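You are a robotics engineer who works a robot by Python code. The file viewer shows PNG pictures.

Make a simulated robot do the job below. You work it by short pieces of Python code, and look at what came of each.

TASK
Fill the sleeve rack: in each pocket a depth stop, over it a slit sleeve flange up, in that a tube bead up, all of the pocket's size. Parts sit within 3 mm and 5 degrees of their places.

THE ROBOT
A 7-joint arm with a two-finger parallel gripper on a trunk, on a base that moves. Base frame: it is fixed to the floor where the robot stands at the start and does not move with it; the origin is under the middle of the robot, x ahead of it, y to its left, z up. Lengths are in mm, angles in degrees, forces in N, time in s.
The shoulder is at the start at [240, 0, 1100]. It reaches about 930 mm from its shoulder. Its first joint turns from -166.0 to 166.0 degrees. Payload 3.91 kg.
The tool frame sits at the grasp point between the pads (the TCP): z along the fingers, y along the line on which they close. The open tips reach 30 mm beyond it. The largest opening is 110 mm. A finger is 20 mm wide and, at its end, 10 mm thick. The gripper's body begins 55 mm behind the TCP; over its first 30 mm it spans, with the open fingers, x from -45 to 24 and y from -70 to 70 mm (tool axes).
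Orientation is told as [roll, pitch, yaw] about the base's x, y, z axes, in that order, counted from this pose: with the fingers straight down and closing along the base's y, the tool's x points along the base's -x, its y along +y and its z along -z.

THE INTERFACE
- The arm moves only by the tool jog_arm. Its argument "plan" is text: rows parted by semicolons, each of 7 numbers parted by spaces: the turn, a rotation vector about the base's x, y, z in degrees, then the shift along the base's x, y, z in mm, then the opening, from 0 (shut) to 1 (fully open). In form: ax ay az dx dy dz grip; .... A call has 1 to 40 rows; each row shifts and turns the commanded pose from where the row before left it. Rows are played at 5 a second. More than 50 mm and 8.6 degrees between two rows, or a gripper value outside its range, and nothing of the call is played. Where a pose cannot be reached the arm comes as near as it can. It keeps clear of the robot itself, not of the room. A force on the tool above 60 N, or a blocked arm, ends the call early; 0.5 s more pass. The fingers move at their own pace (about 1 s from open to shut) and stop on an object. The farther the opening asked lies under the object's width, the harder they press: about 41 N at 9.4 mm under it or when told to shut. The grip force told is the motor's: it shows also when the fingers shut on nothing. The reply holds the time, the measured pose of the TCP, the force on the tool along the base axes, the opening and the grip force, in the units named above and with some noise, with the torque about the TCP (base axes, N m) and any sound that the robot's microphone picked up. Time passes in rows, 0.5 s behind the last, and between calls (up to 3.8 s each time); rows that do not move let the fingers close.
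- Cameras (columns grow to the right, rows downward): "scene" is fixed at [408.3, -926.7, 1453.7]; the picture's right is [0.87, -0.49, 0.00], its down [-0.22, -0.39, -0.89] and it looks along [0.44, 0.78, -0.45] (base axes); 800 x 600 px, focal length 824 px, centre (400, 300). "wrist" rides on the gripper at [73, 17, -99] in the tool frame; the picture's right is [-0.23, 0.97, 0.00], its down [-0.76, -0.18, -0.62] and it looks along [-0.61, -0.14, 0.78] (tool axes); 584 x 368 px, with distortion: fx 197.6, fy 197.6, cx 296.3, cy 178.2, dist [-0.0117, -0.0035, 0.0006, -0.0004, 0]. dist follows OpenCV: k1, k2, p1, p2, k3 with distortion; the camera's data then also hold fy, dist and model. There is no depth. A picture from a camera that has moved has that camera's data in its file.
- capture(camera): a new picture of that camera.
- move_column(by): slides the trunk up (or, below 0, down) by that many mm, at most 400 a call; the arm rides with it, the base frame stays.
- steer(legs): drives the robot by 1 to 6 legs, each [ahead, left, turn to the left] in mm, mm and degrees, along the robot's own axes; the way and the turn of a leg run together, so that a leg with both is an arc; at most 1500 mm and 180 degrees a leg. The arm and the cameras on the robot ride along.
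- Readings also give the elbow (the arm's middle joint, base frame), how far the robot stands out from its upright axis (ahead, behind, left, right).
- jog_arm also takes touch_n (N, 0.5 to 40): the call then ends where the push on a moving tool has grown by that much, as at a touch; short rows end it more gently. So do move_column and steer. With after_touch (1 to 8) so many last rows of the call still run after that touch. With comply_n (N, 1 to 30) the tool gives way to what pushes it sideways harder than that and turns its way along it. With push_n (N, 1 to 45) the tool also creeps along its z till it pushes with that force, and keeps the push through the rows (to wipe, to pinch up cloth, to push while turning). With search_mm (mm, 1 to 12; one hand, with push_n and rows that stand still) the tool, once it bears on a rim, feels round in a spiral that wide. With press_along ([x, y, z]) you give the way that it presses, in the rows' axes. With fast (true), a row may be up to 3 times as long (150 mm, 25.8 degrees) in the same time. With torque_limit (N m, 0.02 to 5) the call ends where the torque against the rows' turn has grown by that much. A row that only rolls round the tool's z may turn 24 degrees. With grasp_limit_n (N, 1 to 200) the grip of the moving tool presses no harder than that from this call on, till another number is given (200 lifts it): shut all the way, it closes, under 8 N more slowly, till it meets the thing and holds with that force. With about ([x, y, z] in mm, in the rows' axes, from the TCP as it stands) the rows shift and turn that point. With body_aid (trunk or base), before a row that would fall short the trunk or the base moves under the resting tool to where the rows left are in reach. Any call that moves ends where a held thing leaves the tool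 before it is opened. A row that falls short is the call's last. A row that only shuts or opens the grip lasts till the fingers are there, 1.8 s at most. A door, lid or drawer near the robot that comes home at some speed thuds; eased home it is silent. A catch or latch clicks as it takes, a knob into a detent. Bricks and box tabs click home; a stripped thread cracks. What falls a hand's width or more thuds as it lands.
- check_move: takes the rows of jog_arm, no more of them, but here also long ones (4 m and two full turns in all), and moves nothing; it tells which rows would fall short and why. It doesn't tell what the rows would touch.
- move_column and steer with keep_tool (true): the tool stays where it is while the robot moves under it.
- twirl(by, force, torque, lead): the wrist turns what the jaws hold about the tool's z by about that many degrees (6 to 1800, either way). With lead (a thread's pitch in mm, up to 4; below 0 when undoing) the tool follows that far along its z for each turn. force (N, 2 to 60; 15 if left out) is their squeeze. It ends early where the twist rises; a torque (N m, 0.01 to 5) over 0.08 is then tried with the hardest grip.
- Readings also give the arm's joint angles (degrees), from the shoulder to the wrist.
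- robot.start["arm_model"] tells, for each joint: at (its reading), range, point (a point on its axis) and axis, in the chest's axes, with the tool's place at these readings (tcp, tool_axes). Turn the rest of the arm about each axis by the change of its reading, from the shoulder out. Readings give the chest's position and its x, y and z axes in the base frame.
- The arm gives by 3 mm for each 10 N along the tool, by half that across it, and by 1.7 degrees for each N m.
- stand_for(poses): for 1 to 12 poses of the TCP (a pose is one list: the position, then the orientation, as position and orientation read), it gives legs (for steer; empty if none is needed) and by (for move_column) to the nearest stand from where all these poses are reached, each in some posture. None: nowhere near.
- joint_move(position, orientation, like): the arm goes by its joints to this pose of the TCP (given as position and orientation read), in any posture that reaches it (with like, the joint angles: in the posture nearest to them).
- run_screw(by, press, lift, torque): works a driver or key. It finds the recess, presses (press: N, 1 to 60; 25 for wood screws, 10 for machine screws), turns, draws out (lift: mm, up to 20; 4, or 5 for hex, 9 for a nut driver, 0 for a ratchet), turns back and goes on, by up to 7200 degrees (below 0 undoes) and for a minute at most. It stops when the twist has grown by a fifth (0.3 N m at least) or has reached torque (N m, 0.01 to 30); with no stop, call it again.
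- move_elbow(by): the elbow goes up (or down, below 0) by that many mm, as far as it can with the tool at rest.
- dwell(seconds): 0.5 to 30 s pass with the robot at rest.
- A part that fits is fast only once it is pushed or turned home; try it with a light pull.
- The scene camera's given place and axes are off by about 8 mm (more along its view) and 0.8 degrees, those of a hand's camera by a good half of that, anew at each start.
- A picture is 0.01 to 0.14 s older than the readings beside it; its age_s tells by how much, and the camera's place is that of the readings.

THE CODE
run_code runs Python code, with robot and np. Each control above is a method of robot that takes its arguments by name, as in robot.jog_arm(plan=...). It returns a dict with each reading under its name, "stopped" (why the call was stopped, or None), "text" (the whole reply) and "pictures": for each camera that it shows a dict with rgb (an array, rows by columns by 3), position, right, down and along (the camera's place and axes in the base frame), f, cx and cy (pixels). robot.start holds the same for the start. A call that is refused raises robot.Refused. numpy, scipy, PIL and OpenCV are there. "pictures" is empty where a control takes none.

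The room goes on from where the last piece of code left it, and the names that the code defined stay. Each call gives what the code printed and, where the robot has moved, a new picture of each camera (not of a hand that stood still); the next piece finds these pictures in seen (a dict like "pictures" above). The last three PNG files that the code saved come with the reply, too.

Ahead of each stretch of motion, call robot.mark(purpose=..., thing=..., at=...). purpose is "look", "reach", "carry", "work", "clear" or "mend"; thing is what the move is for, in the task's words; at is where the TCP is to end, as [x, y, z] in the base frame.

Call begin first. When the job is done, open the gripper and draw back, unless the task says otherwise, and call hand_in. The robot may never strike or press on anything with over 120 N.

Request:
begin()

```text
The code runs in /workdir/runs/start0.
t: 0.0
position: [386.5, -324.8, 1226.8]
orientation: [0.0, 0.1, 0.1]
force: [-0.6, 0.0, 0.3]
torque: [-0.01, 0.0, 0.02]
grip_width: 109.9
finger_force: 0.2
joint angles: [1.6, 117.6, 55.2, 106.5, 51.0, 110.6, 55.7]
elbow: [550.7, -38.5, 1286.8]
trunk travel left (down, up): [-615.0, 68.0]
robot x, y, heading: [4.3, 3.0, 0.0]
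stands out: [626.0, 340.0, 340.0, 395.0]
chest position: [140.1, -0.4, 1100.2]
chest axes: [[1.0, 0.0, 0.0], [0.0, 1.0, 0.0], [0.0, 0.0, 1.0]]
at 0 s; pictures: scene, wrist
```

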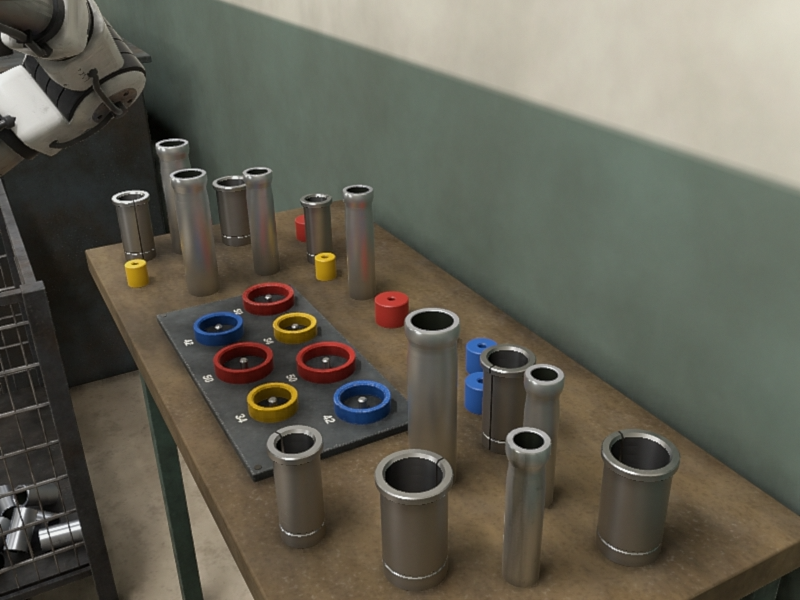

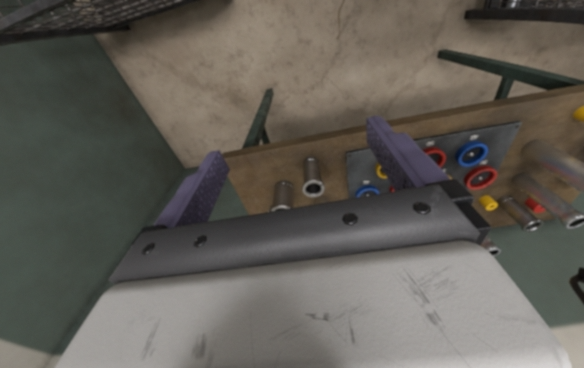

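```python
import pprint
s=robot.start
for k,v in s.items():
    if k!='pictures': print(k, v)
for c,p in s['pictures'].items():
    print(c,{k:v for k,v in p.items() if k!='rgb'})
from PIL import Image
im=Image.fromarray(s['pictures']['scene']['rgb'])
im.crop((80,120,440,400)).resize((1440,1120),Image.LANCZOS).save('a.png')
im.crop((220,270,720,600)).resize((1500,990),Image.LANCZOS).save('b.png')
Image.fromarray(s['pictures']['wrist']['rgb']).resize((1752,1104),Image.LANCZOS).save('c.png')
```

```text
stopped None
text t: 0.0
position: [386.5, -324.8, 1226.8]
orientation: [0.0, 0.1, 0.1]
force: [-0.6, 0.0, 0.3]
torque: [-0.01, 0.0, 0.02]
grip_width: 109.9
finger_force: 0.2
joint angles: [1.6, 117.6, 55.2, 106.5, 51.0, 110.6, 55.7]
elbow: [550.7, -38.5, 1286.8]
trunk travel left (down, up): [-615.0, 68.0]
robot x, y, heading: [4.3, 3.0, 0.0]
stands out: [626.0, 340.0, 340.0, 395.0]
chest position: [140.1, -0.4, 1100.2]
chest axes: [[1.0, 0.0, 0.0], [0.0, 1.0, 0.0], [0.0, 0.0, 1.0]]
t 0.0
position [386.5, -324.8, 1226.8]
orientation [0.0, 0.1, 0.1]
force [-0.6, 0.0, 0.3]
torque [-0.01, 0.0, 0.02]
grip_width 109.9
finger_force 0.2
joint angles [1.6, 117.6, 55.2, 106.5, 51.0, 110.6, 55.7]
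elbow [550.7, -38.5, 1286.8]
trunk travel left (down, up) [-615.0, 68.0]
robot x, y, heading [4.3, 3.0, 0.0]
stands out [626.0, 340.0, 340.0, 395.0]
chest position [140.1, -0.4, 1100.2]
chest axes [[1.0, 0.0, 0.0], [0.0, 1.0, 0.0], [0.0, 0.0, 1.0]]
arm_model {'at': [1.6, 117.62, 55.25, 106.53, 51.04, 110.6, 55.73], 'range': [[-164.0, 164.0], [-66.0, 124.0], [-147.0, 147.0], [2.0, 147.0], [-164.0, 164.0], [-115.0, 115.0], [-172.0, 172.0]], 'point': [[100.0, 0.0, 100.0], [100.0, 0.0, 0.0], [195.7, -2.7, 50.1], [408.7, -37.6, 184.7], [375.0, -135.7, 246.1], [245.9, -325.0, 332.3], [245.9, -325.0, 262.3]], 'axis': [[0.0, 0.0, -1.0], [-0.028, -0.9996, 0.0], [0.8857, -0.0248, 0.4636], [0.3648, -0.5805, -0.728], [-0.5274, -0.7732, 0.3522], [0.826, -0.5636, -0.0004], [-0.0005, -0.0001, -1.0]], 'slides': [False, False, False, False, False, False, False], 'tcp': [245.8, -325.0, 127.3], 'tool_axes': [[-1.0, 0.0007, 0.0005], [0.0007, 1.0, -0.0001], [-0.0005, -0.0001, -1.0]]}
scene {'position': array([ 408.3, -926.7, 1453.7]), 'right': array([ 0.8727, -0.4882,  0.    ]), 'down': array([-0.2197, -0.3926, -0.8931]), 'along': array([ 0.436 ,  0.7794, -0.4499]), 'f': 824.2, 'cx': 400.0, 'cy': 300.0, 'age_s': 0.022}
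wrist {'position': array([ 313.3, -308.4, 1326.3]), 'right': array([2.273e-01, 9.738e-01, 2.000e-04]), 'down': array([ 0.7618, -0.1779,  0.6228]), 'along': array([ 0.6066, -0.1414, -0.7823]), 'f': 197.6, 'cx': 296.3, 'cy': 178.2, 'fy': 197.6, 'dist': array([-0.0117, -0.0035,  0.0006, -0.0004,  0.    ]), 'model': 'radial', 'age_s': 0.044}
at 0 s; pictures: a.png, b.png, c.png
```

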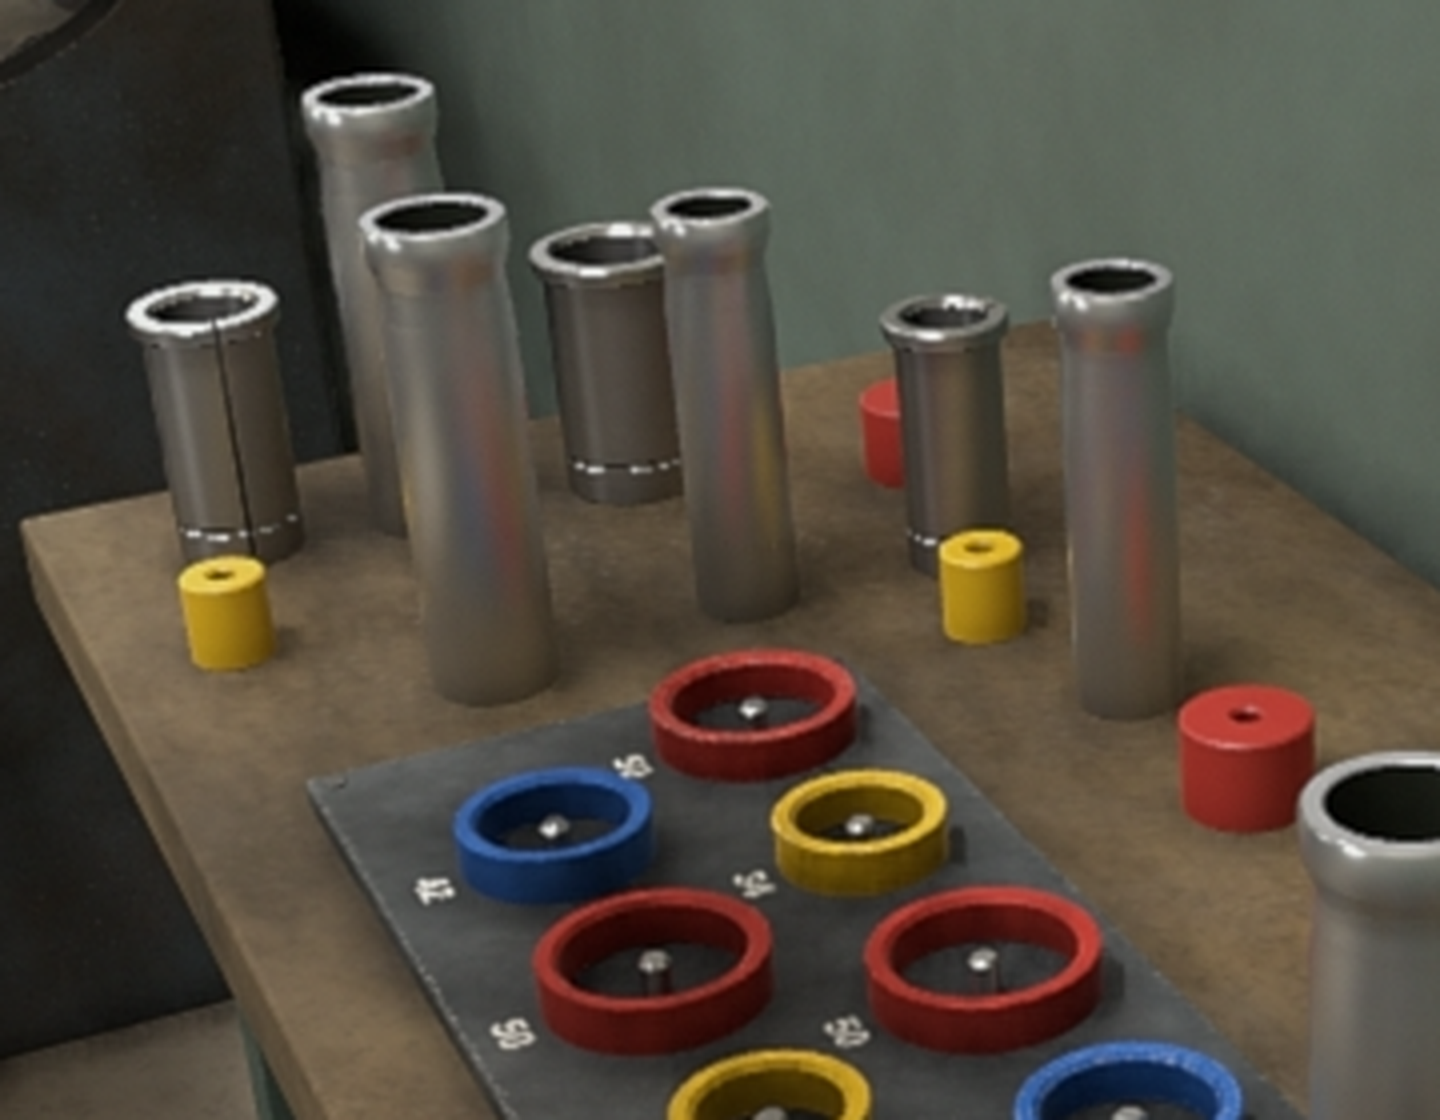

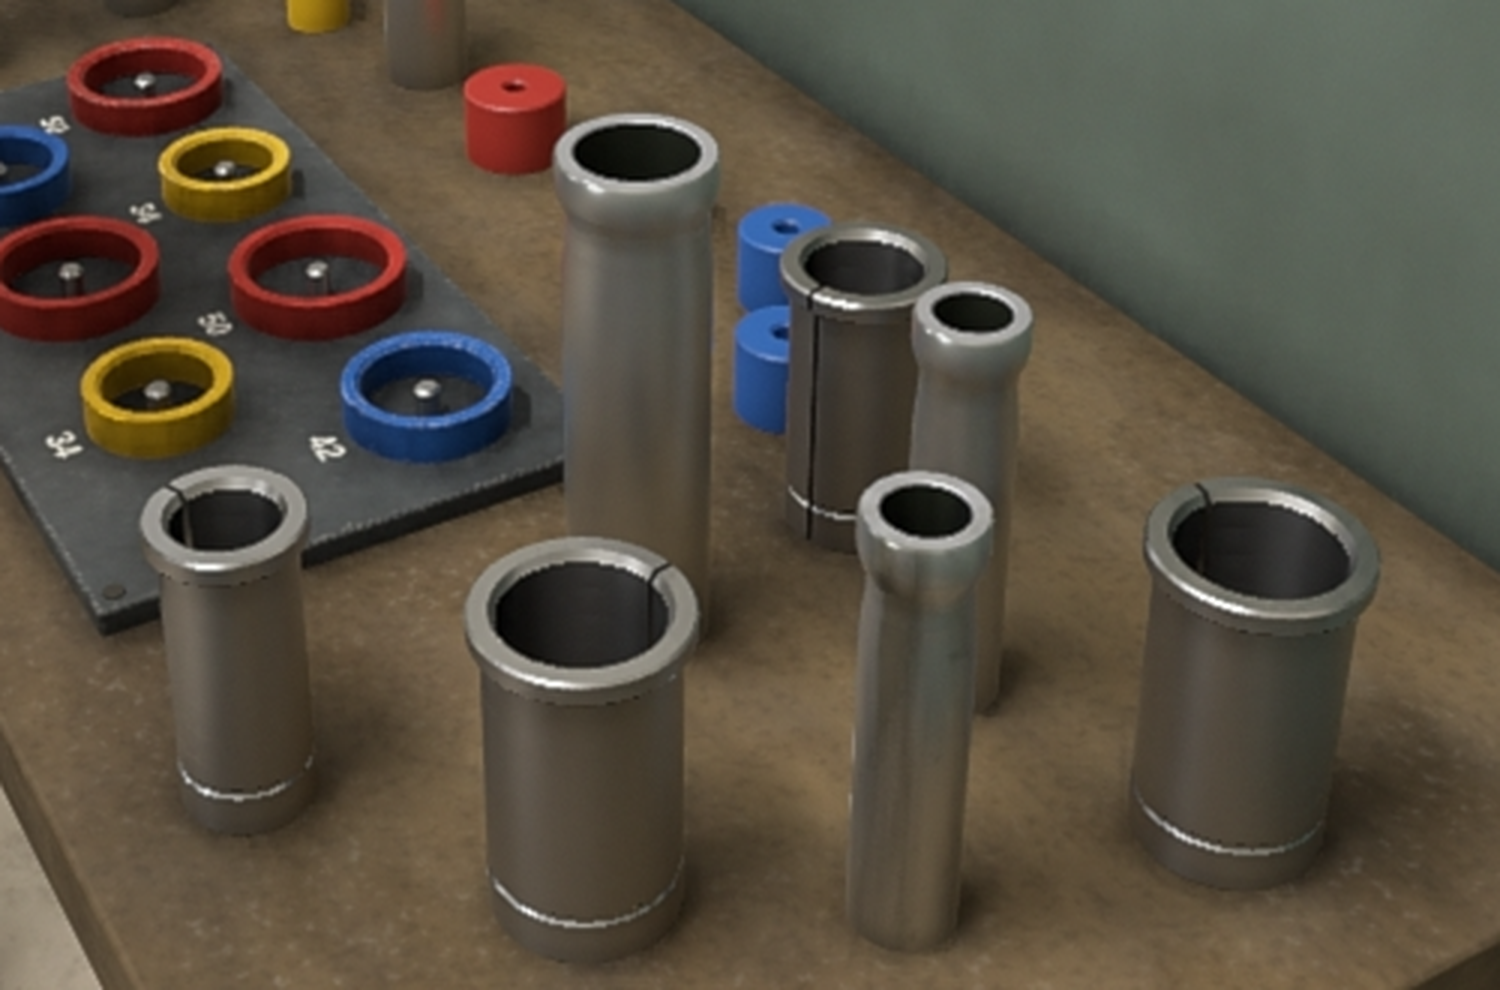

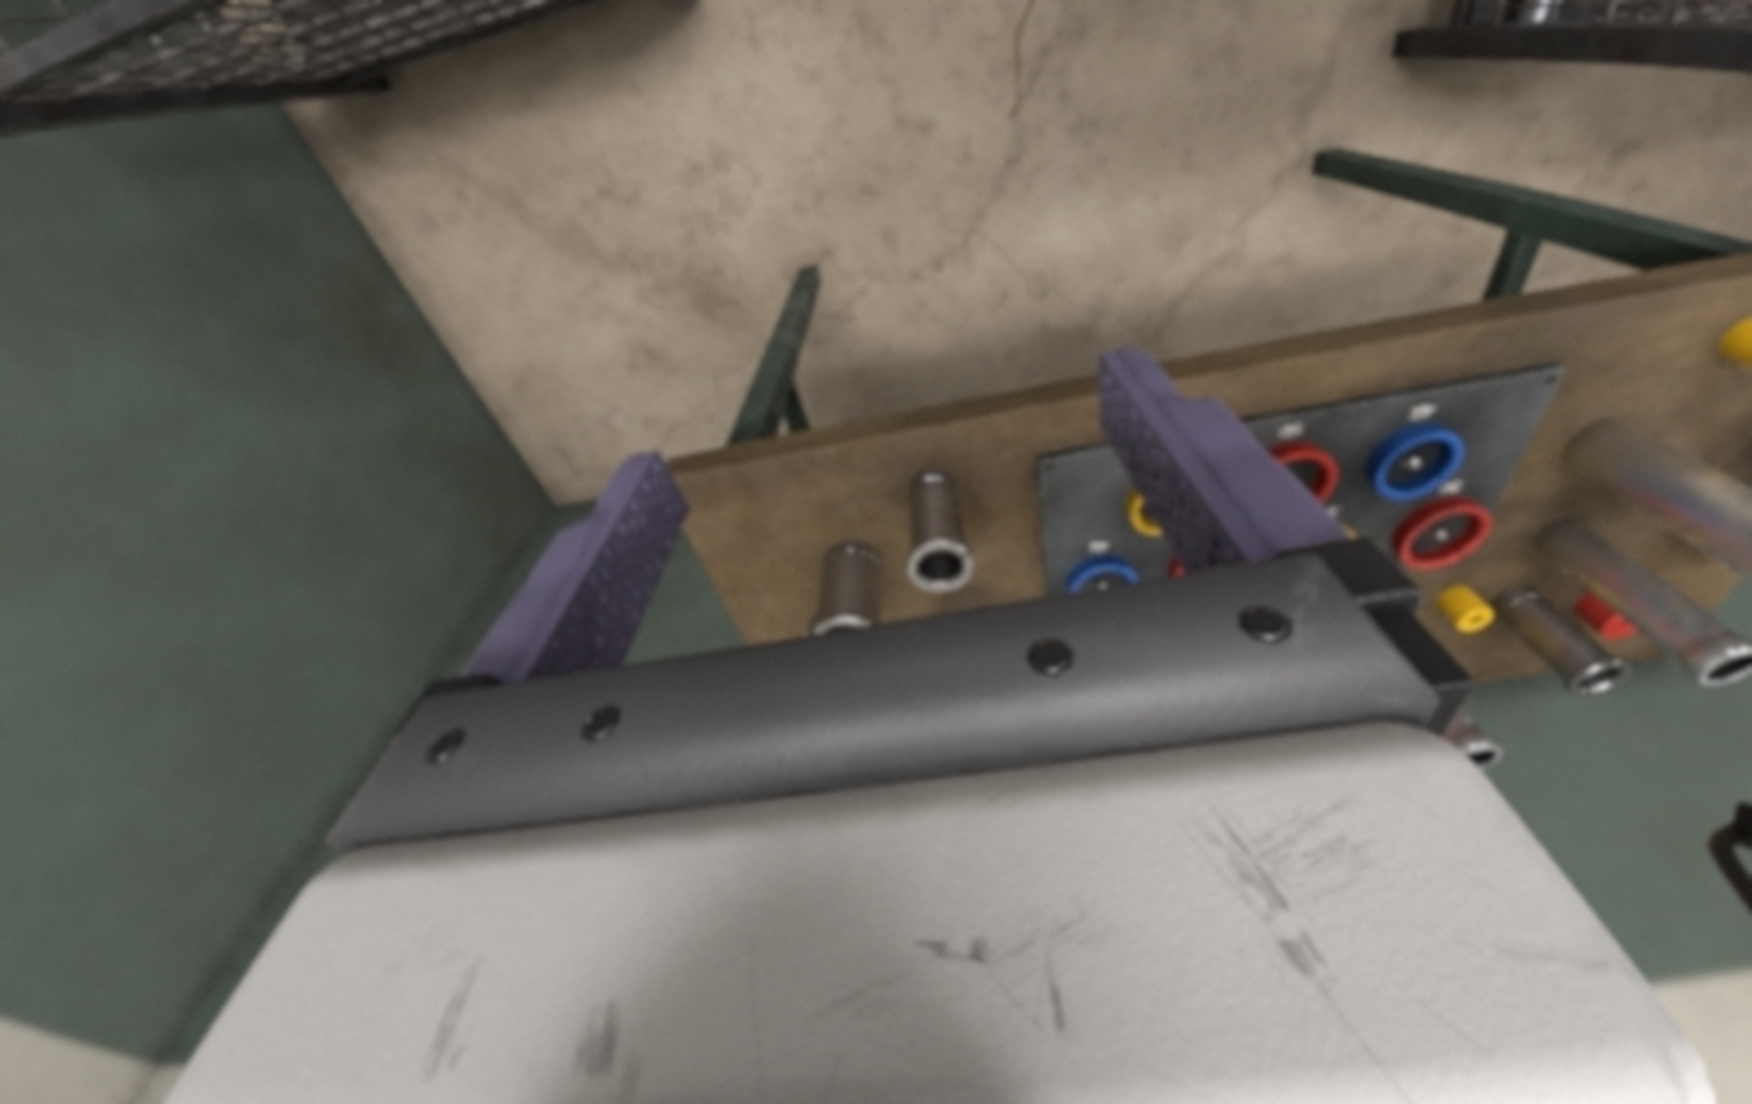

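```python
import time, cv2
from scipy.spatial.transform import Rotation as Rot
from scipy.optimize import least_squares
def avgcap(cam,n=8):
    ps=[robot.capture(camera=cam) for i in range(n)]
    p=dict(ps[-1]['pictures'][cam])
    p['rgb']=np.mean([q['pictures'][cam]['rgb'].astype(float) for q in ps],0)
    for k in ('position','right','down','along'):
        p[k]=np.mean([q['pictures'][cam][k] for q in ps],0)
    p['reads']=[{k:v for k,v in q.items() if k!='pictures'} for q in ps]
    return p
t0=time.time()
S0=avgcap('scene',10); W0=avgcap('wrist',10)
print(time.time()-t0)
print(W0['reads'][0]); print(W0['reads'][-1])
print({k:v for k,v in W0.items() if k not in('rgb','reads')})
def ray(p,uv):
    uv=np.atleast_2d(np.array(uv,float))
    if 'dist' in p:
        K=np.array([[p['f'],0,p['cx']],[0,p['f'],p['cy']],[0,0,1]])
        n=cv2.undistortPoints(uv.reshape(-1,1,2),K,np.array(p['dist'])).reshape(-1,2)
    else: n=(uv-[p['cx'],p['cy']])/p['f']
    d=n[:,:1]*p['right']+n[:,1:]*p['down']+p['along']
    return (d/np.linalg.norm(d,axis=1,keepdims=True)).squeeze()
def tri(obs):
    A=np.zeros((3,3));b=np.zeros(3)
    for p,uv in obs:
        d=ray(p,uv);M=np.eye(3)-np.outer(d,d);A+=M;b+=M@p['position']
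    X=np.linalg.solve(A,b)
    return X,[np.linalg.norm(np.cross(X-p['position'],ray(p,uv))) for p,uv in obs]
def onz(p,uv,z):
    d=ray(p,uv);return p['position']+d*(z-p['position'][2])/d[2]
for a,b in [((253,476),(1040,458)),((157,315),(1563,367)),((218.5,327),(1414,463)),((268,297),(1442,535)),((294.5,441),(940,565)),((325,257),(1474,617)),((316,198.5),(1598,676)),((257.5,171),(1730,665))]:
    print(tri([(S0,a),(W0,np.array(b)/3)]))
```

```text
9.059301614761353
{'stopped': None, 'text': 'taken', 'taken': ''}
{'stopped': None, 'text': 'taken', 'taken': ''}
{'position': array([ 313.3, -308.4, 1326.3]), 'right': array([2.273e-01, 9.738e-01, 2.000e-04]), 'down': array([ 0.7618, -0.1779,  0.6228]), 'along': array([ 0.6066, -0.1414, -0.7823]), 'f': 197.6, 'cx': 296.3, 'cy': 178.2, 'fy': 197.6, 'dist': array([-0.0117, -0.0035,  0.0006, -0.0004,  0.    ]), 'model': 'radial', 'age_s': 0.044}
(array([ 608.48754687, -240.28560151,  887.29497621]), [np.float64(6.18187927494467), np.float64(6.1818792749445866)])
(array([614.05946984, 171.14907993, 890.44217667]), [np.float64(5.699503234895855), np.float64(5.6995032348955315)])
(array([674.45500746,  69.04307817, 902.72072388]), [np.float64(5.930986241487312), np.float64(5.9309862414873225)])
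(array([767.47301529, 120.96048745, 902.88622266]), [np.float64(6.583157013079217), np.float64(6.583157013079303)])
(array([ 621.70447804, -337.11053366,  989.15559035]), [np.float64(7.280626005633905), np.float64(7.280626005634125)])
(array([890.21426629, 186.71743945, 912.50572257]), [np.float64(9.640934280636568), np.float64(9.64093428063659)])
(array([909.28276314, 253.93776163, 986.8997083 ]), [np.float64(9.478164411573458), np.float64(9.478164411573054)])
(array([ 816.09412033,  259.45456681, 1047.9819647 ]), [np.float64(8.13281932597016), np.float64(8.132819325969711)])
at 0 s; pictures: none, as the robot has not moved
```

```python
from PIL import ImageDraw
def crop(p,box,k,name,grid=10,gamma=1.0):
    a=np.clip(p['rgb'],0,255)/255.
    a=(a**gamma*255).astype(np.uint8)
    im=Image.fromarray(a).crop(box); im=im.resize((im.width*k,im.height*k),Image.BICUBIC)
    d=ImageDraw.Draw(im)
    if grid:
        for x in range((box[0]//grid+1)*grid,box[2],grid):
            X=(x-box[0]+.5)*k; d.line([X,0,X,6],fill='yellow'); d.text((X-8,8),str(x),fill='yellow')
        for y in range((box[1]//grid+1)*grid,box[3],grid):
            Y=(y-box[1]+.5)*k; d.line([0,Y,6,Y],fill='yellow'); d.text((8,Y-5),str(y),fill='yellow')
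    if name: im.save(name)
    return im
crop(S0,(100,130,300,310),7,'a.png',gamma=.8)
crop(S0,(270,170,470,350),7,'b.png',gamma=.8)
crop(S0,(0,0,800,600),2,'c.png',grid=50,gamma=.6)
for uv in [(85,250),(255,599),(799,520),(735,599),(343,200)]:
    print(onz(S0,uv,882))
for uv in [(1395/3,45/3),(388/3,85/3),(810/3,268/3),(1318/3,160/3),(555/3,505/3)]:
    print('floor',onz(W0,uv,0))
print(onz(S0,(112,595),0),onz(S0,(40,285),800),onz(S0,(40,285),900))
```

```text
[575.58547629 503.273984   882.        ]
[ 558.08911627 -392.69963233  882.        ]
[1072.64967244 -562.67401585  882.        ]
[ 933.5455962 -602.7349864  882.       ]
[1081.70807125  514.17689385  882.        ]
floor [4.73956199e+02 5.66270052e+02 2.27373675e-13]
floor [ 1.23302997e+02 -1.19288971e+03 -2.27373675e-13]
floor [ 603.23644116 -546.6848364     0.        ]
floor [632.23952604 464.96864353   0.        ]
floor [ 1030.09984268 -1421.40768116     0.        ]
[507.31569807 602.39037159   0.        ] [496.95956643 580.42589877 800.        ] [483.39683637 349.87275532 900.        ]
at 0 s; pictures: a.png, b.png, c.png
```

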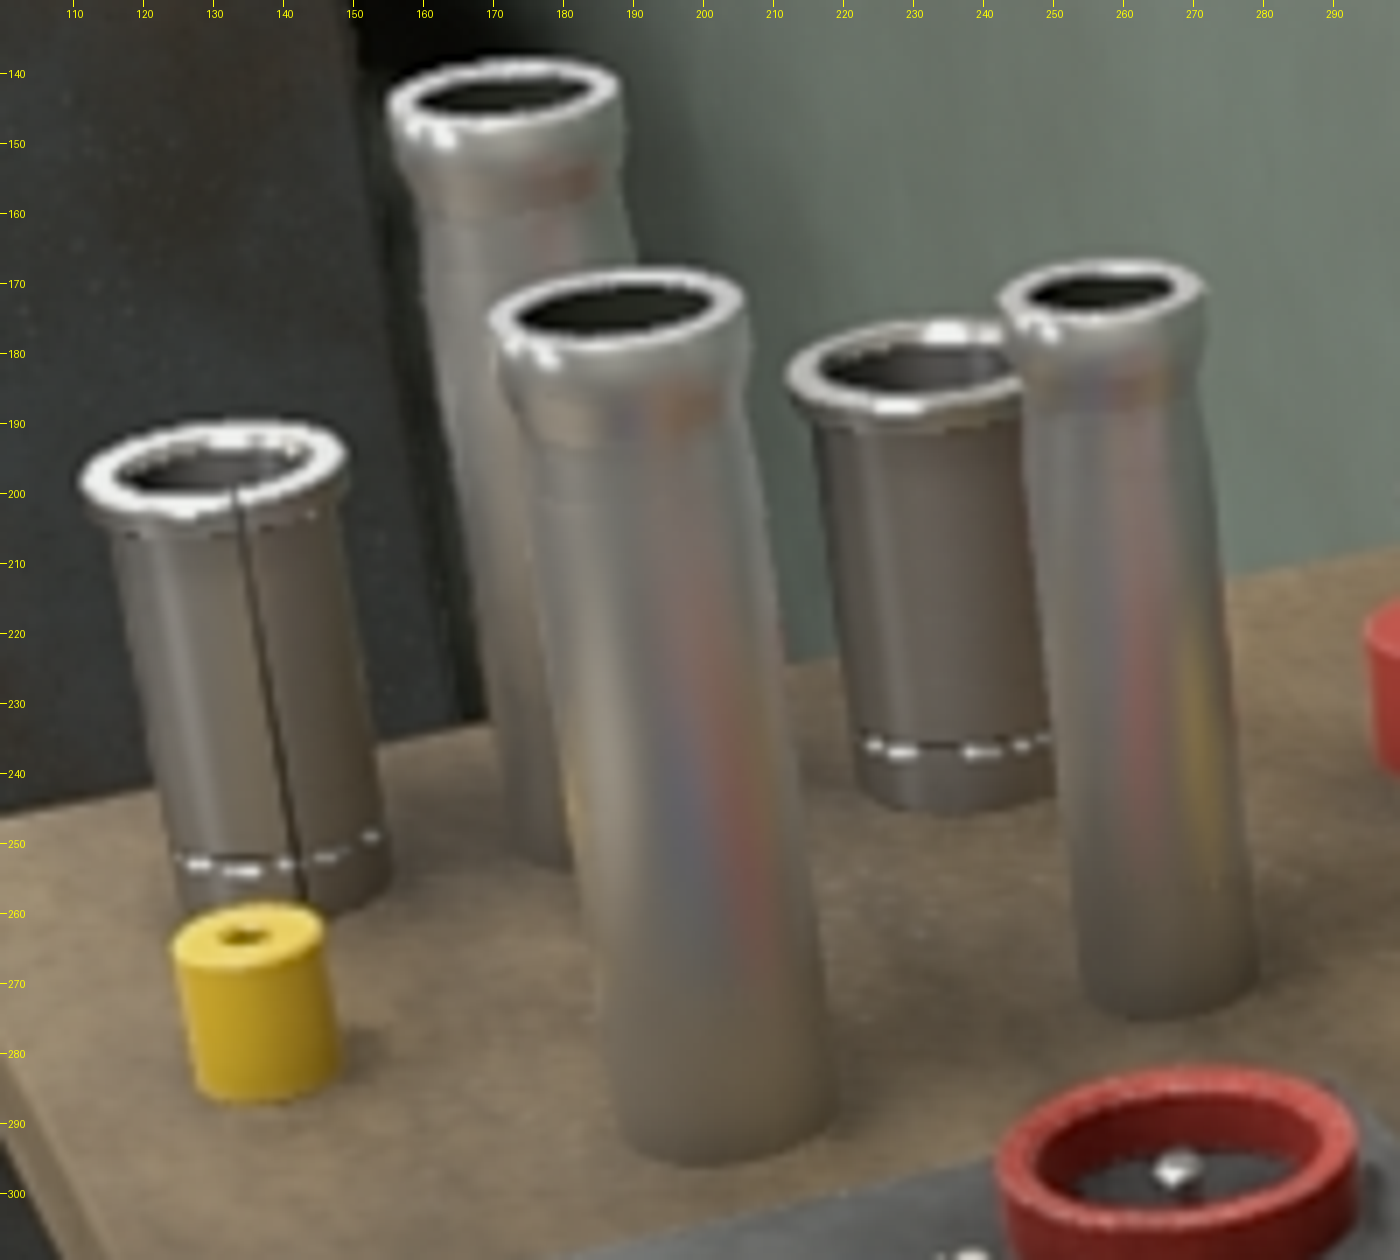

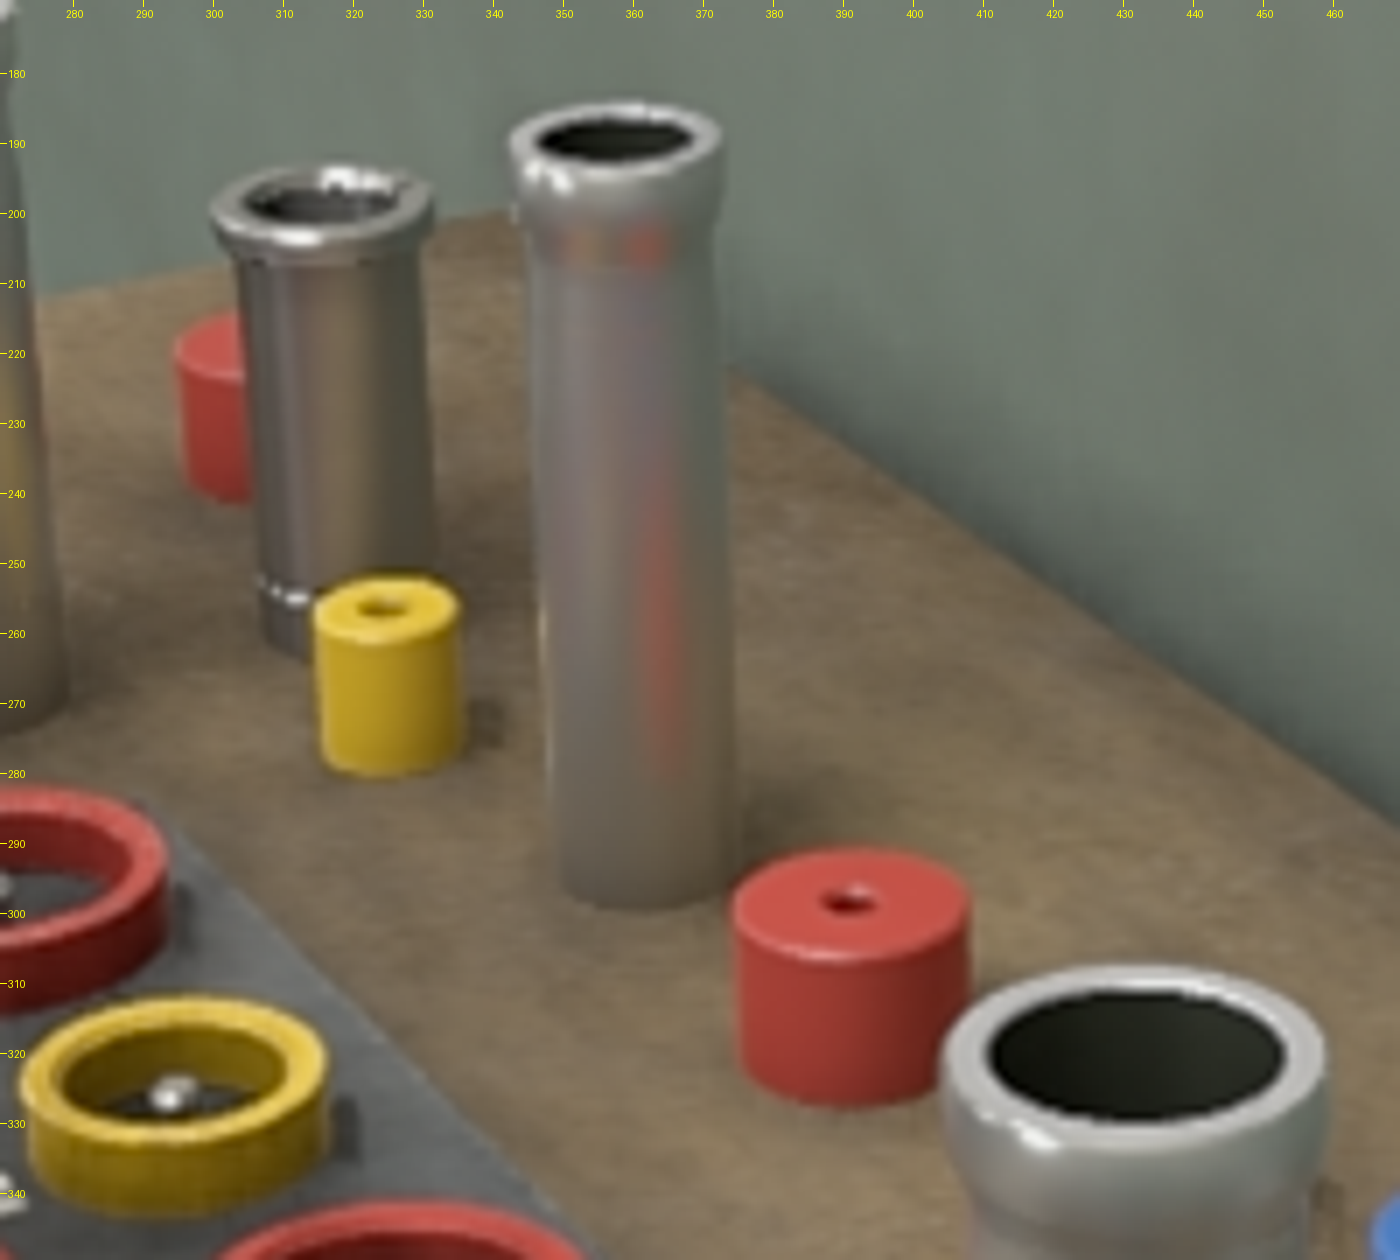

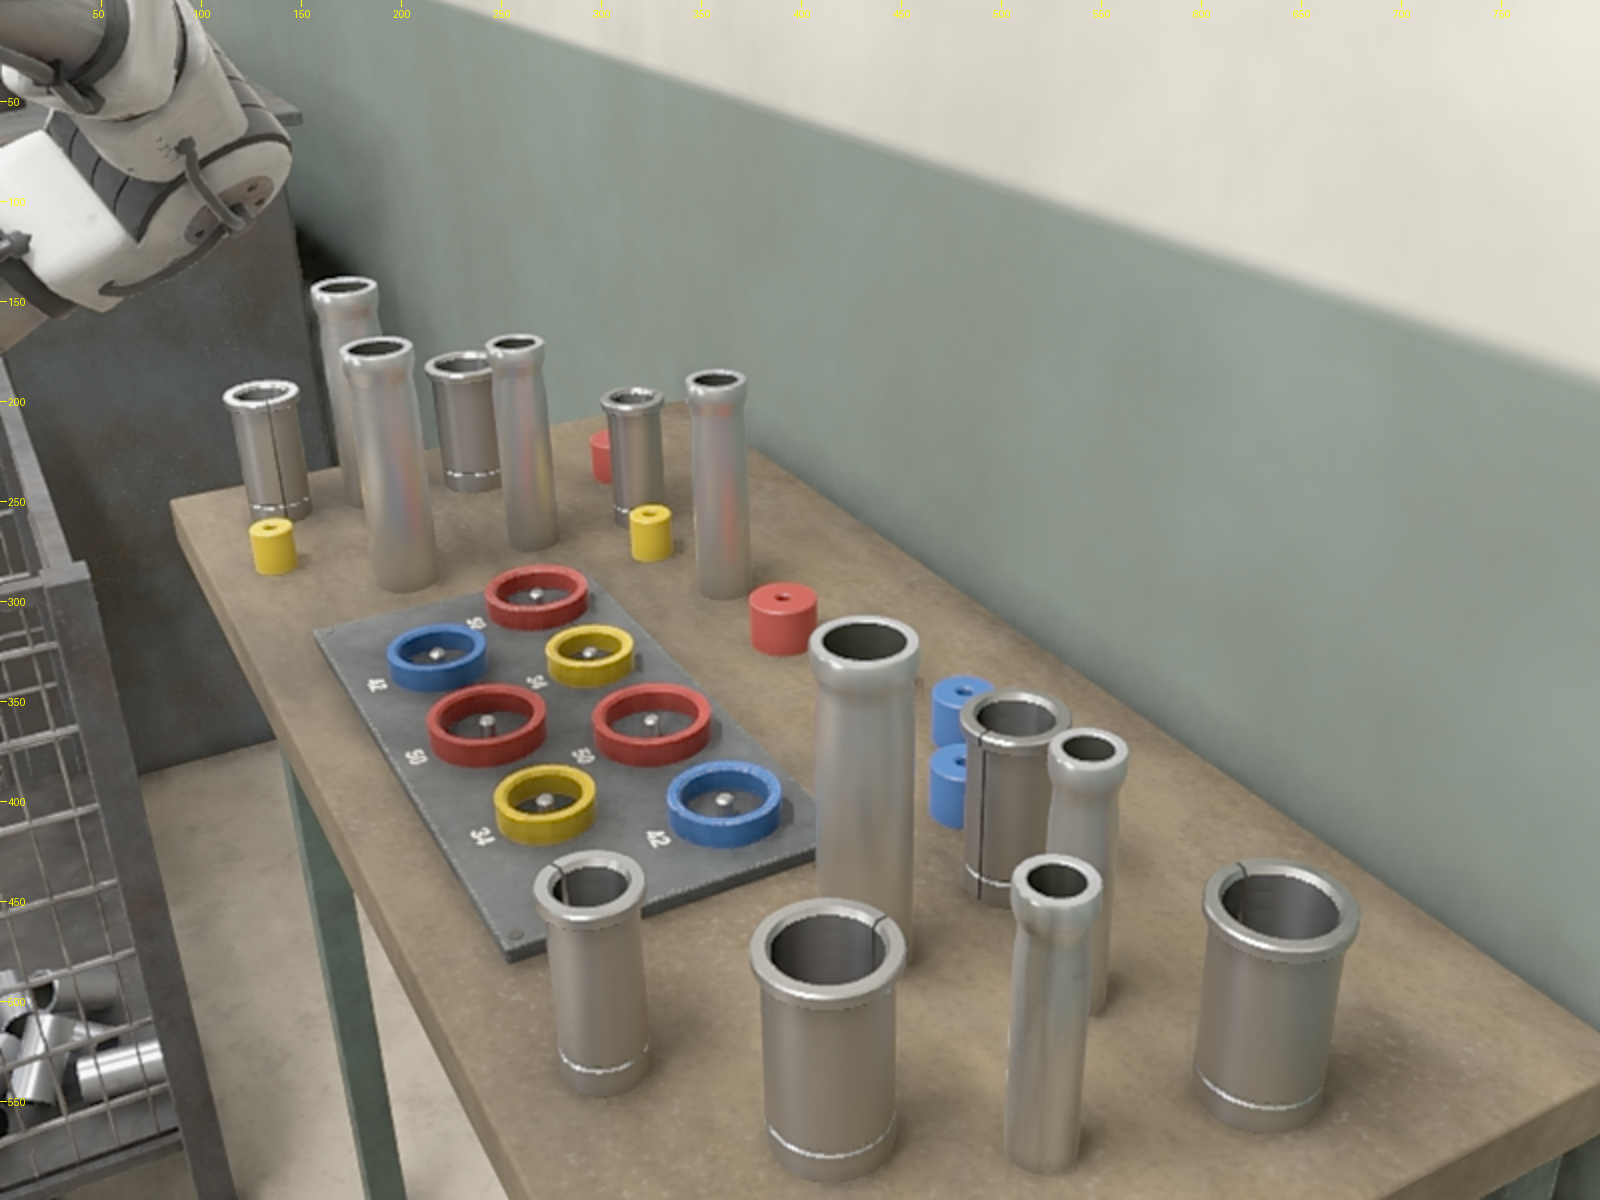

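```python
def proj(p,X):
    X=np.atleast_2d(X)-p['position']
    z=X@p['along'];x=X@p['right']/z;y=X@p['down']/z
    if 'dist' in p:
        k1,k2,p1,p2,k3=p['dist'];r2=x*x+y*y;s=1+k1*r2+k2*r2*r2
        x,y=x*s+2*p1*x*y+p2*(r2+2*x*x),y*s+p1*(r2+2*y*y)+2*p2*x*y
    return np.stack([x*p['f']+p['cx'],y*p['f']+p['cy']],1).squeeze()
ZT=882
def height(top,bot):
    B=onz(S0,bot,ZT)
    r=least_squares(lambda h:proj(S0,B+[0,0,h[0]])-top,[50]);return B.round(0),r.x,r.fun
print(height((391,298.3),(391.3,319.5)))
print(height((324.3,256.3),(325,276)))
print(height((294.5,441),(302,532)))
print(height((414,473),(415.5,566)))
print(height((640,451),(629.5,543)))
print(height((528,440),(521.5,573)))
print(height((357.5,189.3),(361,293)))
print(height((187.5,173.5),(202.5,289)))
tops={'Y1':((134.5,263),30,22),'Y2':((324.3,256.3),30,21),'R1':((308,218.7),30,28),'R2':((391,298.3),30,34),'B1':((481.5,345.5),30,32),'B2':((481,380.5),30,33),
'Sa':((130,196.3),100,38),'Sb':((231,181.8),100,39),'Sc':((315.5,198.8),100,32),'Sd':((507.5,358),100,55),'Se':((294.5,441),100,55.5),'Sf':((414,473),100,77),'Sg':((640,451),100,78),
'Ta':((171.3,142.7),170,33),'Tb':((187.5,173.5),170,36.5),'Tc':((256.7,171),170,29.5),'Td':((357.5,189.3),170,30.5),'Te':((431.6,320),170,55),'Tf':((544,374.3),170,39.5),'Tg':((528,440),170,45),
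'P1':((272,398),25,51),'P2':((243,357),25,60),'P3':((218,324),25,50),'P4':((362,397),25,57),'P5':((325.5,357),25,60),'P6':((294.5,322.5),25,44),'P7':((267.7,293.5),25,51.5)}
for k,(uv,h,w) in tops.items():
    X=onz(S0,uv,ZT+h); z=(X-S0['position'])@S0['along']
    print(k,X.round(0),round(w*z/824.2/np.sqrt(1+((uv[0]-400)/824.2)**2*.8),1))
```

```text
(array([920.,  14., 882.]), array([34.95584367]), array([ 0.17982949, -0.00096842]))
(array([898., 200., 882.]), array([35.18094495]), array([-0.19204332,  0.00867627]))
(array([ 629., -334.,  882.]), array([110.41803347]), array([ 1.1226828 , -0.07837234]))
(array([ 704., -428.,  882.]), array([109.42972563]), array([2.528009  , 0.02855786]))
(array([ 901., -504.,  882.]), array([109.55481155]), array([4.5071258 , 0.74241243]))
(array([ 785., -484.,  882.]), array([151.01893851]), array([5.28619042, 0.47108237]))
(array([921., 115., 882.]), array([170.6182585]), array([ 1.0339236, -0.0245429]))
(array([708., 250., 882.]), array([190.37222664]), array([ 1.13176821, -0.13570746]))
Y1 [626. 335. 912.] 33.9
Y2 [903. 210. 912.] 34.2
R1 [948. 380. 912.] 50.6
R2 [924.  23. 912.] 49.9
B1 [ 962. -157.  912.] 42.0
B2 [ 913. -228.  912.] 40.2
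Sa [657. 455. 982.] 61.8
Sb [831. 445. 982.] 68.2
Sc [926. 290. 982.] 53.6
Sd [ 900. -294.  982.] 61.0
Se [ 633. -320.  982.] 52.4
Sf [ 708. -417.  982.] 69.1
Sg [ 908. -492.  982.] 70.4
Ta [ 747.  496. 1052.] 55.9
Tb [ 723.  313. 1052.] 55.4
Tc [ 821.  272. 1052.] 45.8
Td [ 920.  117. 1052.] 45.0
Te [ 804. -287. 1052.] 56.8
Tf [ 839. -428. 1052.] 35.9
Tg [ 765. -501. 1052.] 36.1
P1 [ 678. -132.  907.] 60.3
P2 [680. -24. 907.] 76.7
P3 [680.  79. 907.] 68.4
P4 [ 773. -182.  907.] 68.1
P5 [774. -76. 907.] 77.5
P6 [775.  31. 907.] 61.1
P7 [776. 136. 907.] 76.4
at 0 s; pictures: none, as the robot has not moved
```

```python
poses=[[901,-504,990,0,0,0],[901,-504,1190,0,0,0],[945,372,930,0,0,0],[945,372,1150,0,0,0],[680,-24,935,0,0,0],[680,-24,1260,0,0,0],[678,-132,935,0,0,0],[735,440,1260,0,0,0],[825,425,990,0,0,0],[921,115,1250,0,0,0]]
print(robot.stand_for(poses=poses)['text'])
```

```text
legs: None
by: None
at 0 s; pictures: scene, wrist
```

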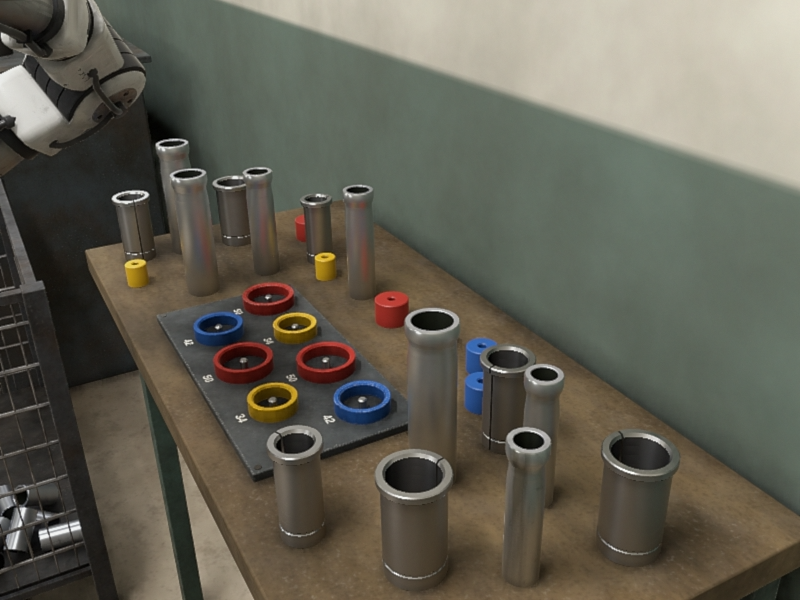

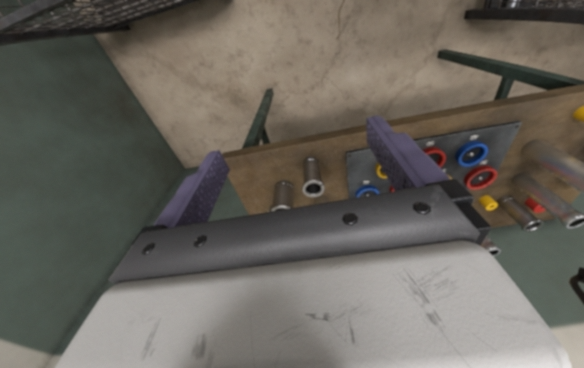

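```python
AM=robot.start['arm_model']
q0=np.array(AM['at']);PT=np.array(AM['point']);AX=np.array(AM['axis']);AX/=np.linalg.norm(AX,axis=1,keepdims=True);RG=np.array(AM['range'])
def rv(a,t):
    K=np.array([[0,-a[2],a[1]],[a[2],0,-a[0]],[-a[1],a[0],0]]);return np.eye(3)+np.sin(t)*K+(1-np.cos(t))*K@K
def fk(q):
    R=np.eye(3);t=np.zeros(3);pts=[];axs=[]
    for i in range(7):
        pts.append(R@PT[i]+t);axs.append(R@AX[i])
        Ri=rv(AX[i],np.radians(q[i]-q0[i]));t=t+R@(PT[i]-Ri@PT[i]);R=R@Ri
    return R@np.array(AM['tcp'])+t,R@np.array(AM['tool_axes']).T,np.array(pts),np.array(axs)
R0=np.diag([-1.,1,-1])
def Rof(o): return Rot.from_euler('xyz',o,degrees=True).as_matrix()@R0
np.set_printoptions(suppress=True,precision=2,linewidth=160)
print(fk(np.zeros(7)))
for p in poses: print(p,robot.stand_for(poses=[p])['text'].replace('\n',' '))
```

```text
(array([ 100.01,    0.  , -925.04]), array([[-1.,  0.,  0.],
       [ 0.,  1., -0.],
       [-0., -0., -1.]]), array([[ 100.  ,    0.  ,  100.  ],
       [ 100.  ,    0.  ,    0.  ],
       [ 100.01,   -0.02, -108.05],
       [ 135.23,    0.01, -359.97],
       [  99.93,    0.06, -475.23],
       [  99.98,    0.03, -720.04],
       [ 100.02,   -0.  , -790.04]]), array([[ 0.,  0., -1.],
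       [-0., -1.,  0.],
       [-0.,  0., -1.],
       [-0., -1., -0.],
       [ 0., -0., -1.],
       [ 0., -1.,  0.],
       [ 0., -0., -1.]]))
[901, -504, 990, 0, 0, 0] legs: [[225.0, -150.0, 0.0]] by: 0.0
[901, -504, 1190, 0, 0, 0] legs: [[300.0, -225.0, 0.0]] by: 0.0
[945, 372, 930, 0, 0, 0] legs: [[225.0, 75.0, 0.0]] by: 0.0
[945, 372, 1150, 0, 0, 0] legs: [[300.0, 75.0, 0.0]] by: 0.0
[680, -24, 935, 0, 0, 0] legs: [] by: 0.0
[680, -24, 1260, 0, 0, 0] legs: [] by: 0.0
[678, -132, 935, 0, 0, 0] legs: [] by: 0.0
[735, 440, 1260, 0, 0, 0] legs: [[150.0, 150.0, 0.0]] by: 0.0
[825, 425, 990, 0, 0, 0] legs: [[150.0, 75.0, 0.0]] by: 0.0
[921, 115, 1250, 0, 0, 0] legs: [[225.0, 75.0, 0.0]] by: 0.0
at 0 s; pictures: scene, wrist
```

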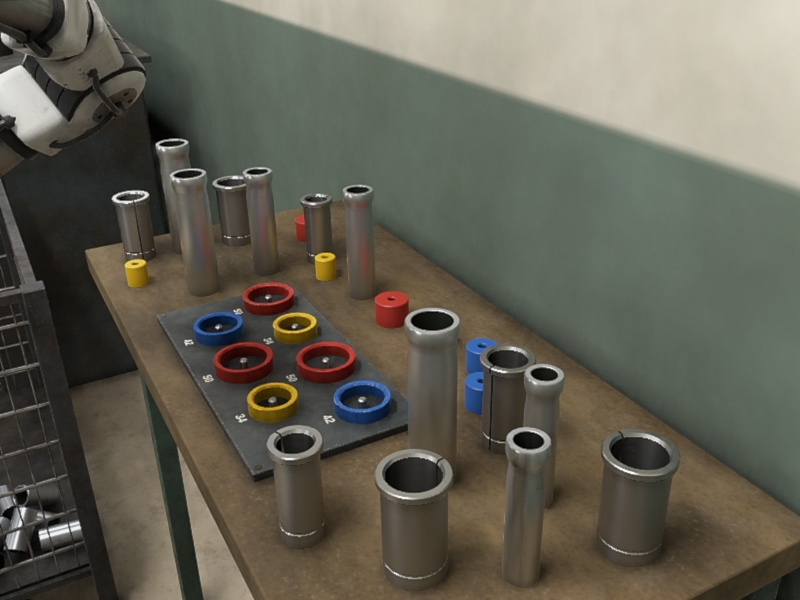

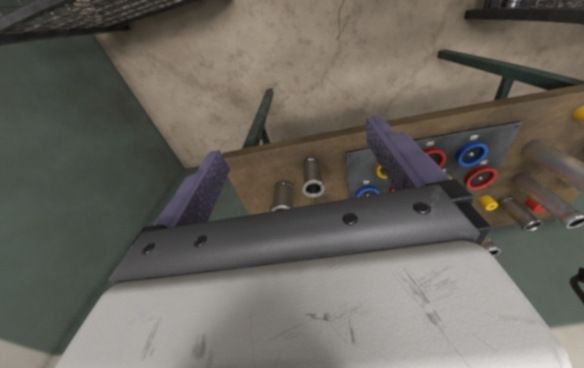

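```python
VIEWS=[W0]; LOG=[]
def show(r):
    global last
    last=r; LOG.append({k:v for k,v in r.items() if k!='pictures'})
    print('t',r.get('t'),'pos',r['position'],'ori',r['orientation'],'F',r['force'],'T',r.get('torque'),'w',r['grip_width'],r['finger_force'],'q',r.get('joint angles'),'elb',r.get('elbow'),'STOP:',r['stopped'], {k:v for k,v in r.items() if k not in robot.start})
    return r
robot.mark(purpose='reach',thing='depth stop',at=[920,14,933])
r=show(robot.move_column(by=60))
r=show(robot.steer(legs=[[200,-30,0]]))
print(r['text'])
a=robot.capture(camera='wrist')['pictures']['wrist'];b=robot.capture(camera='wrist')['pictures']['wrist']
print(np.std(a['rgb'].astype(float)-b['rgb']),a['position'],b['position'])
W=avgcap('wrist',6);VIEWS.append(W)
crop(W,(0,0,584,368),3,'a.png',grid=20)
```

```text
t 1.4 pos [386.8, -325.7, 1285.9] ori [0.0, 0.1, 0.1] F [0.4, 0.4, 0.2] T [0.04, -0.04, 0.02] w 109.9 0.1 q [1.5, 117.7, 55.3, 106.5, 51.0, 110.6, 55.8] elb [546.6, -36.5, 1346.7] STOP: None {}
t 3.3 pos [589.0, -352.1, 1286.4] ori [0.0, 0.0, 0.2] F [0.3, 0.7, -0.7] T [0.0, 0.02, -0.02] w 109.9 0.1 q [1.5, 117.8, 55.3, 106.4, 50.9, 110.6, 55.8] elb [751.7, -61.5, 1342.8] STOP: None {}
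t: 3.3
position: [589.0, -352.1, 1286.4]
orientation: [0.0, 0.0, 0.2]
force: [0.3, 0.7, -0.7]
torque: [0.0, 0.02, -0.02]
grip_width: 109.9
finger_force: 0.1
joint angles: [1.5, 117.8, 55.3, 106.4, 50.9, 110.6, 55.8]
elbow: [751.7, -61.5, 1342.8]
trunk travel left (down, up): [-674.0, 8.0]
robot x, y, heading: [198.1, -29.1, 0.4]
stands out: [626.0, 340.0, 340.0, 395.0]
chest position: [340.3, -28.2, 1159.4]
chest axes: [[1.0, 0.0059, -0.0004], [-0.0059, 1.0, 0.0001], [0.0004, -0.0001, 1.0]]
3.7022604506365937 [ 515.9 -336.  1386.3] [ 515.9 -336.  1386.3]
at 3 s; pictures: scene, wrist, a.png
```

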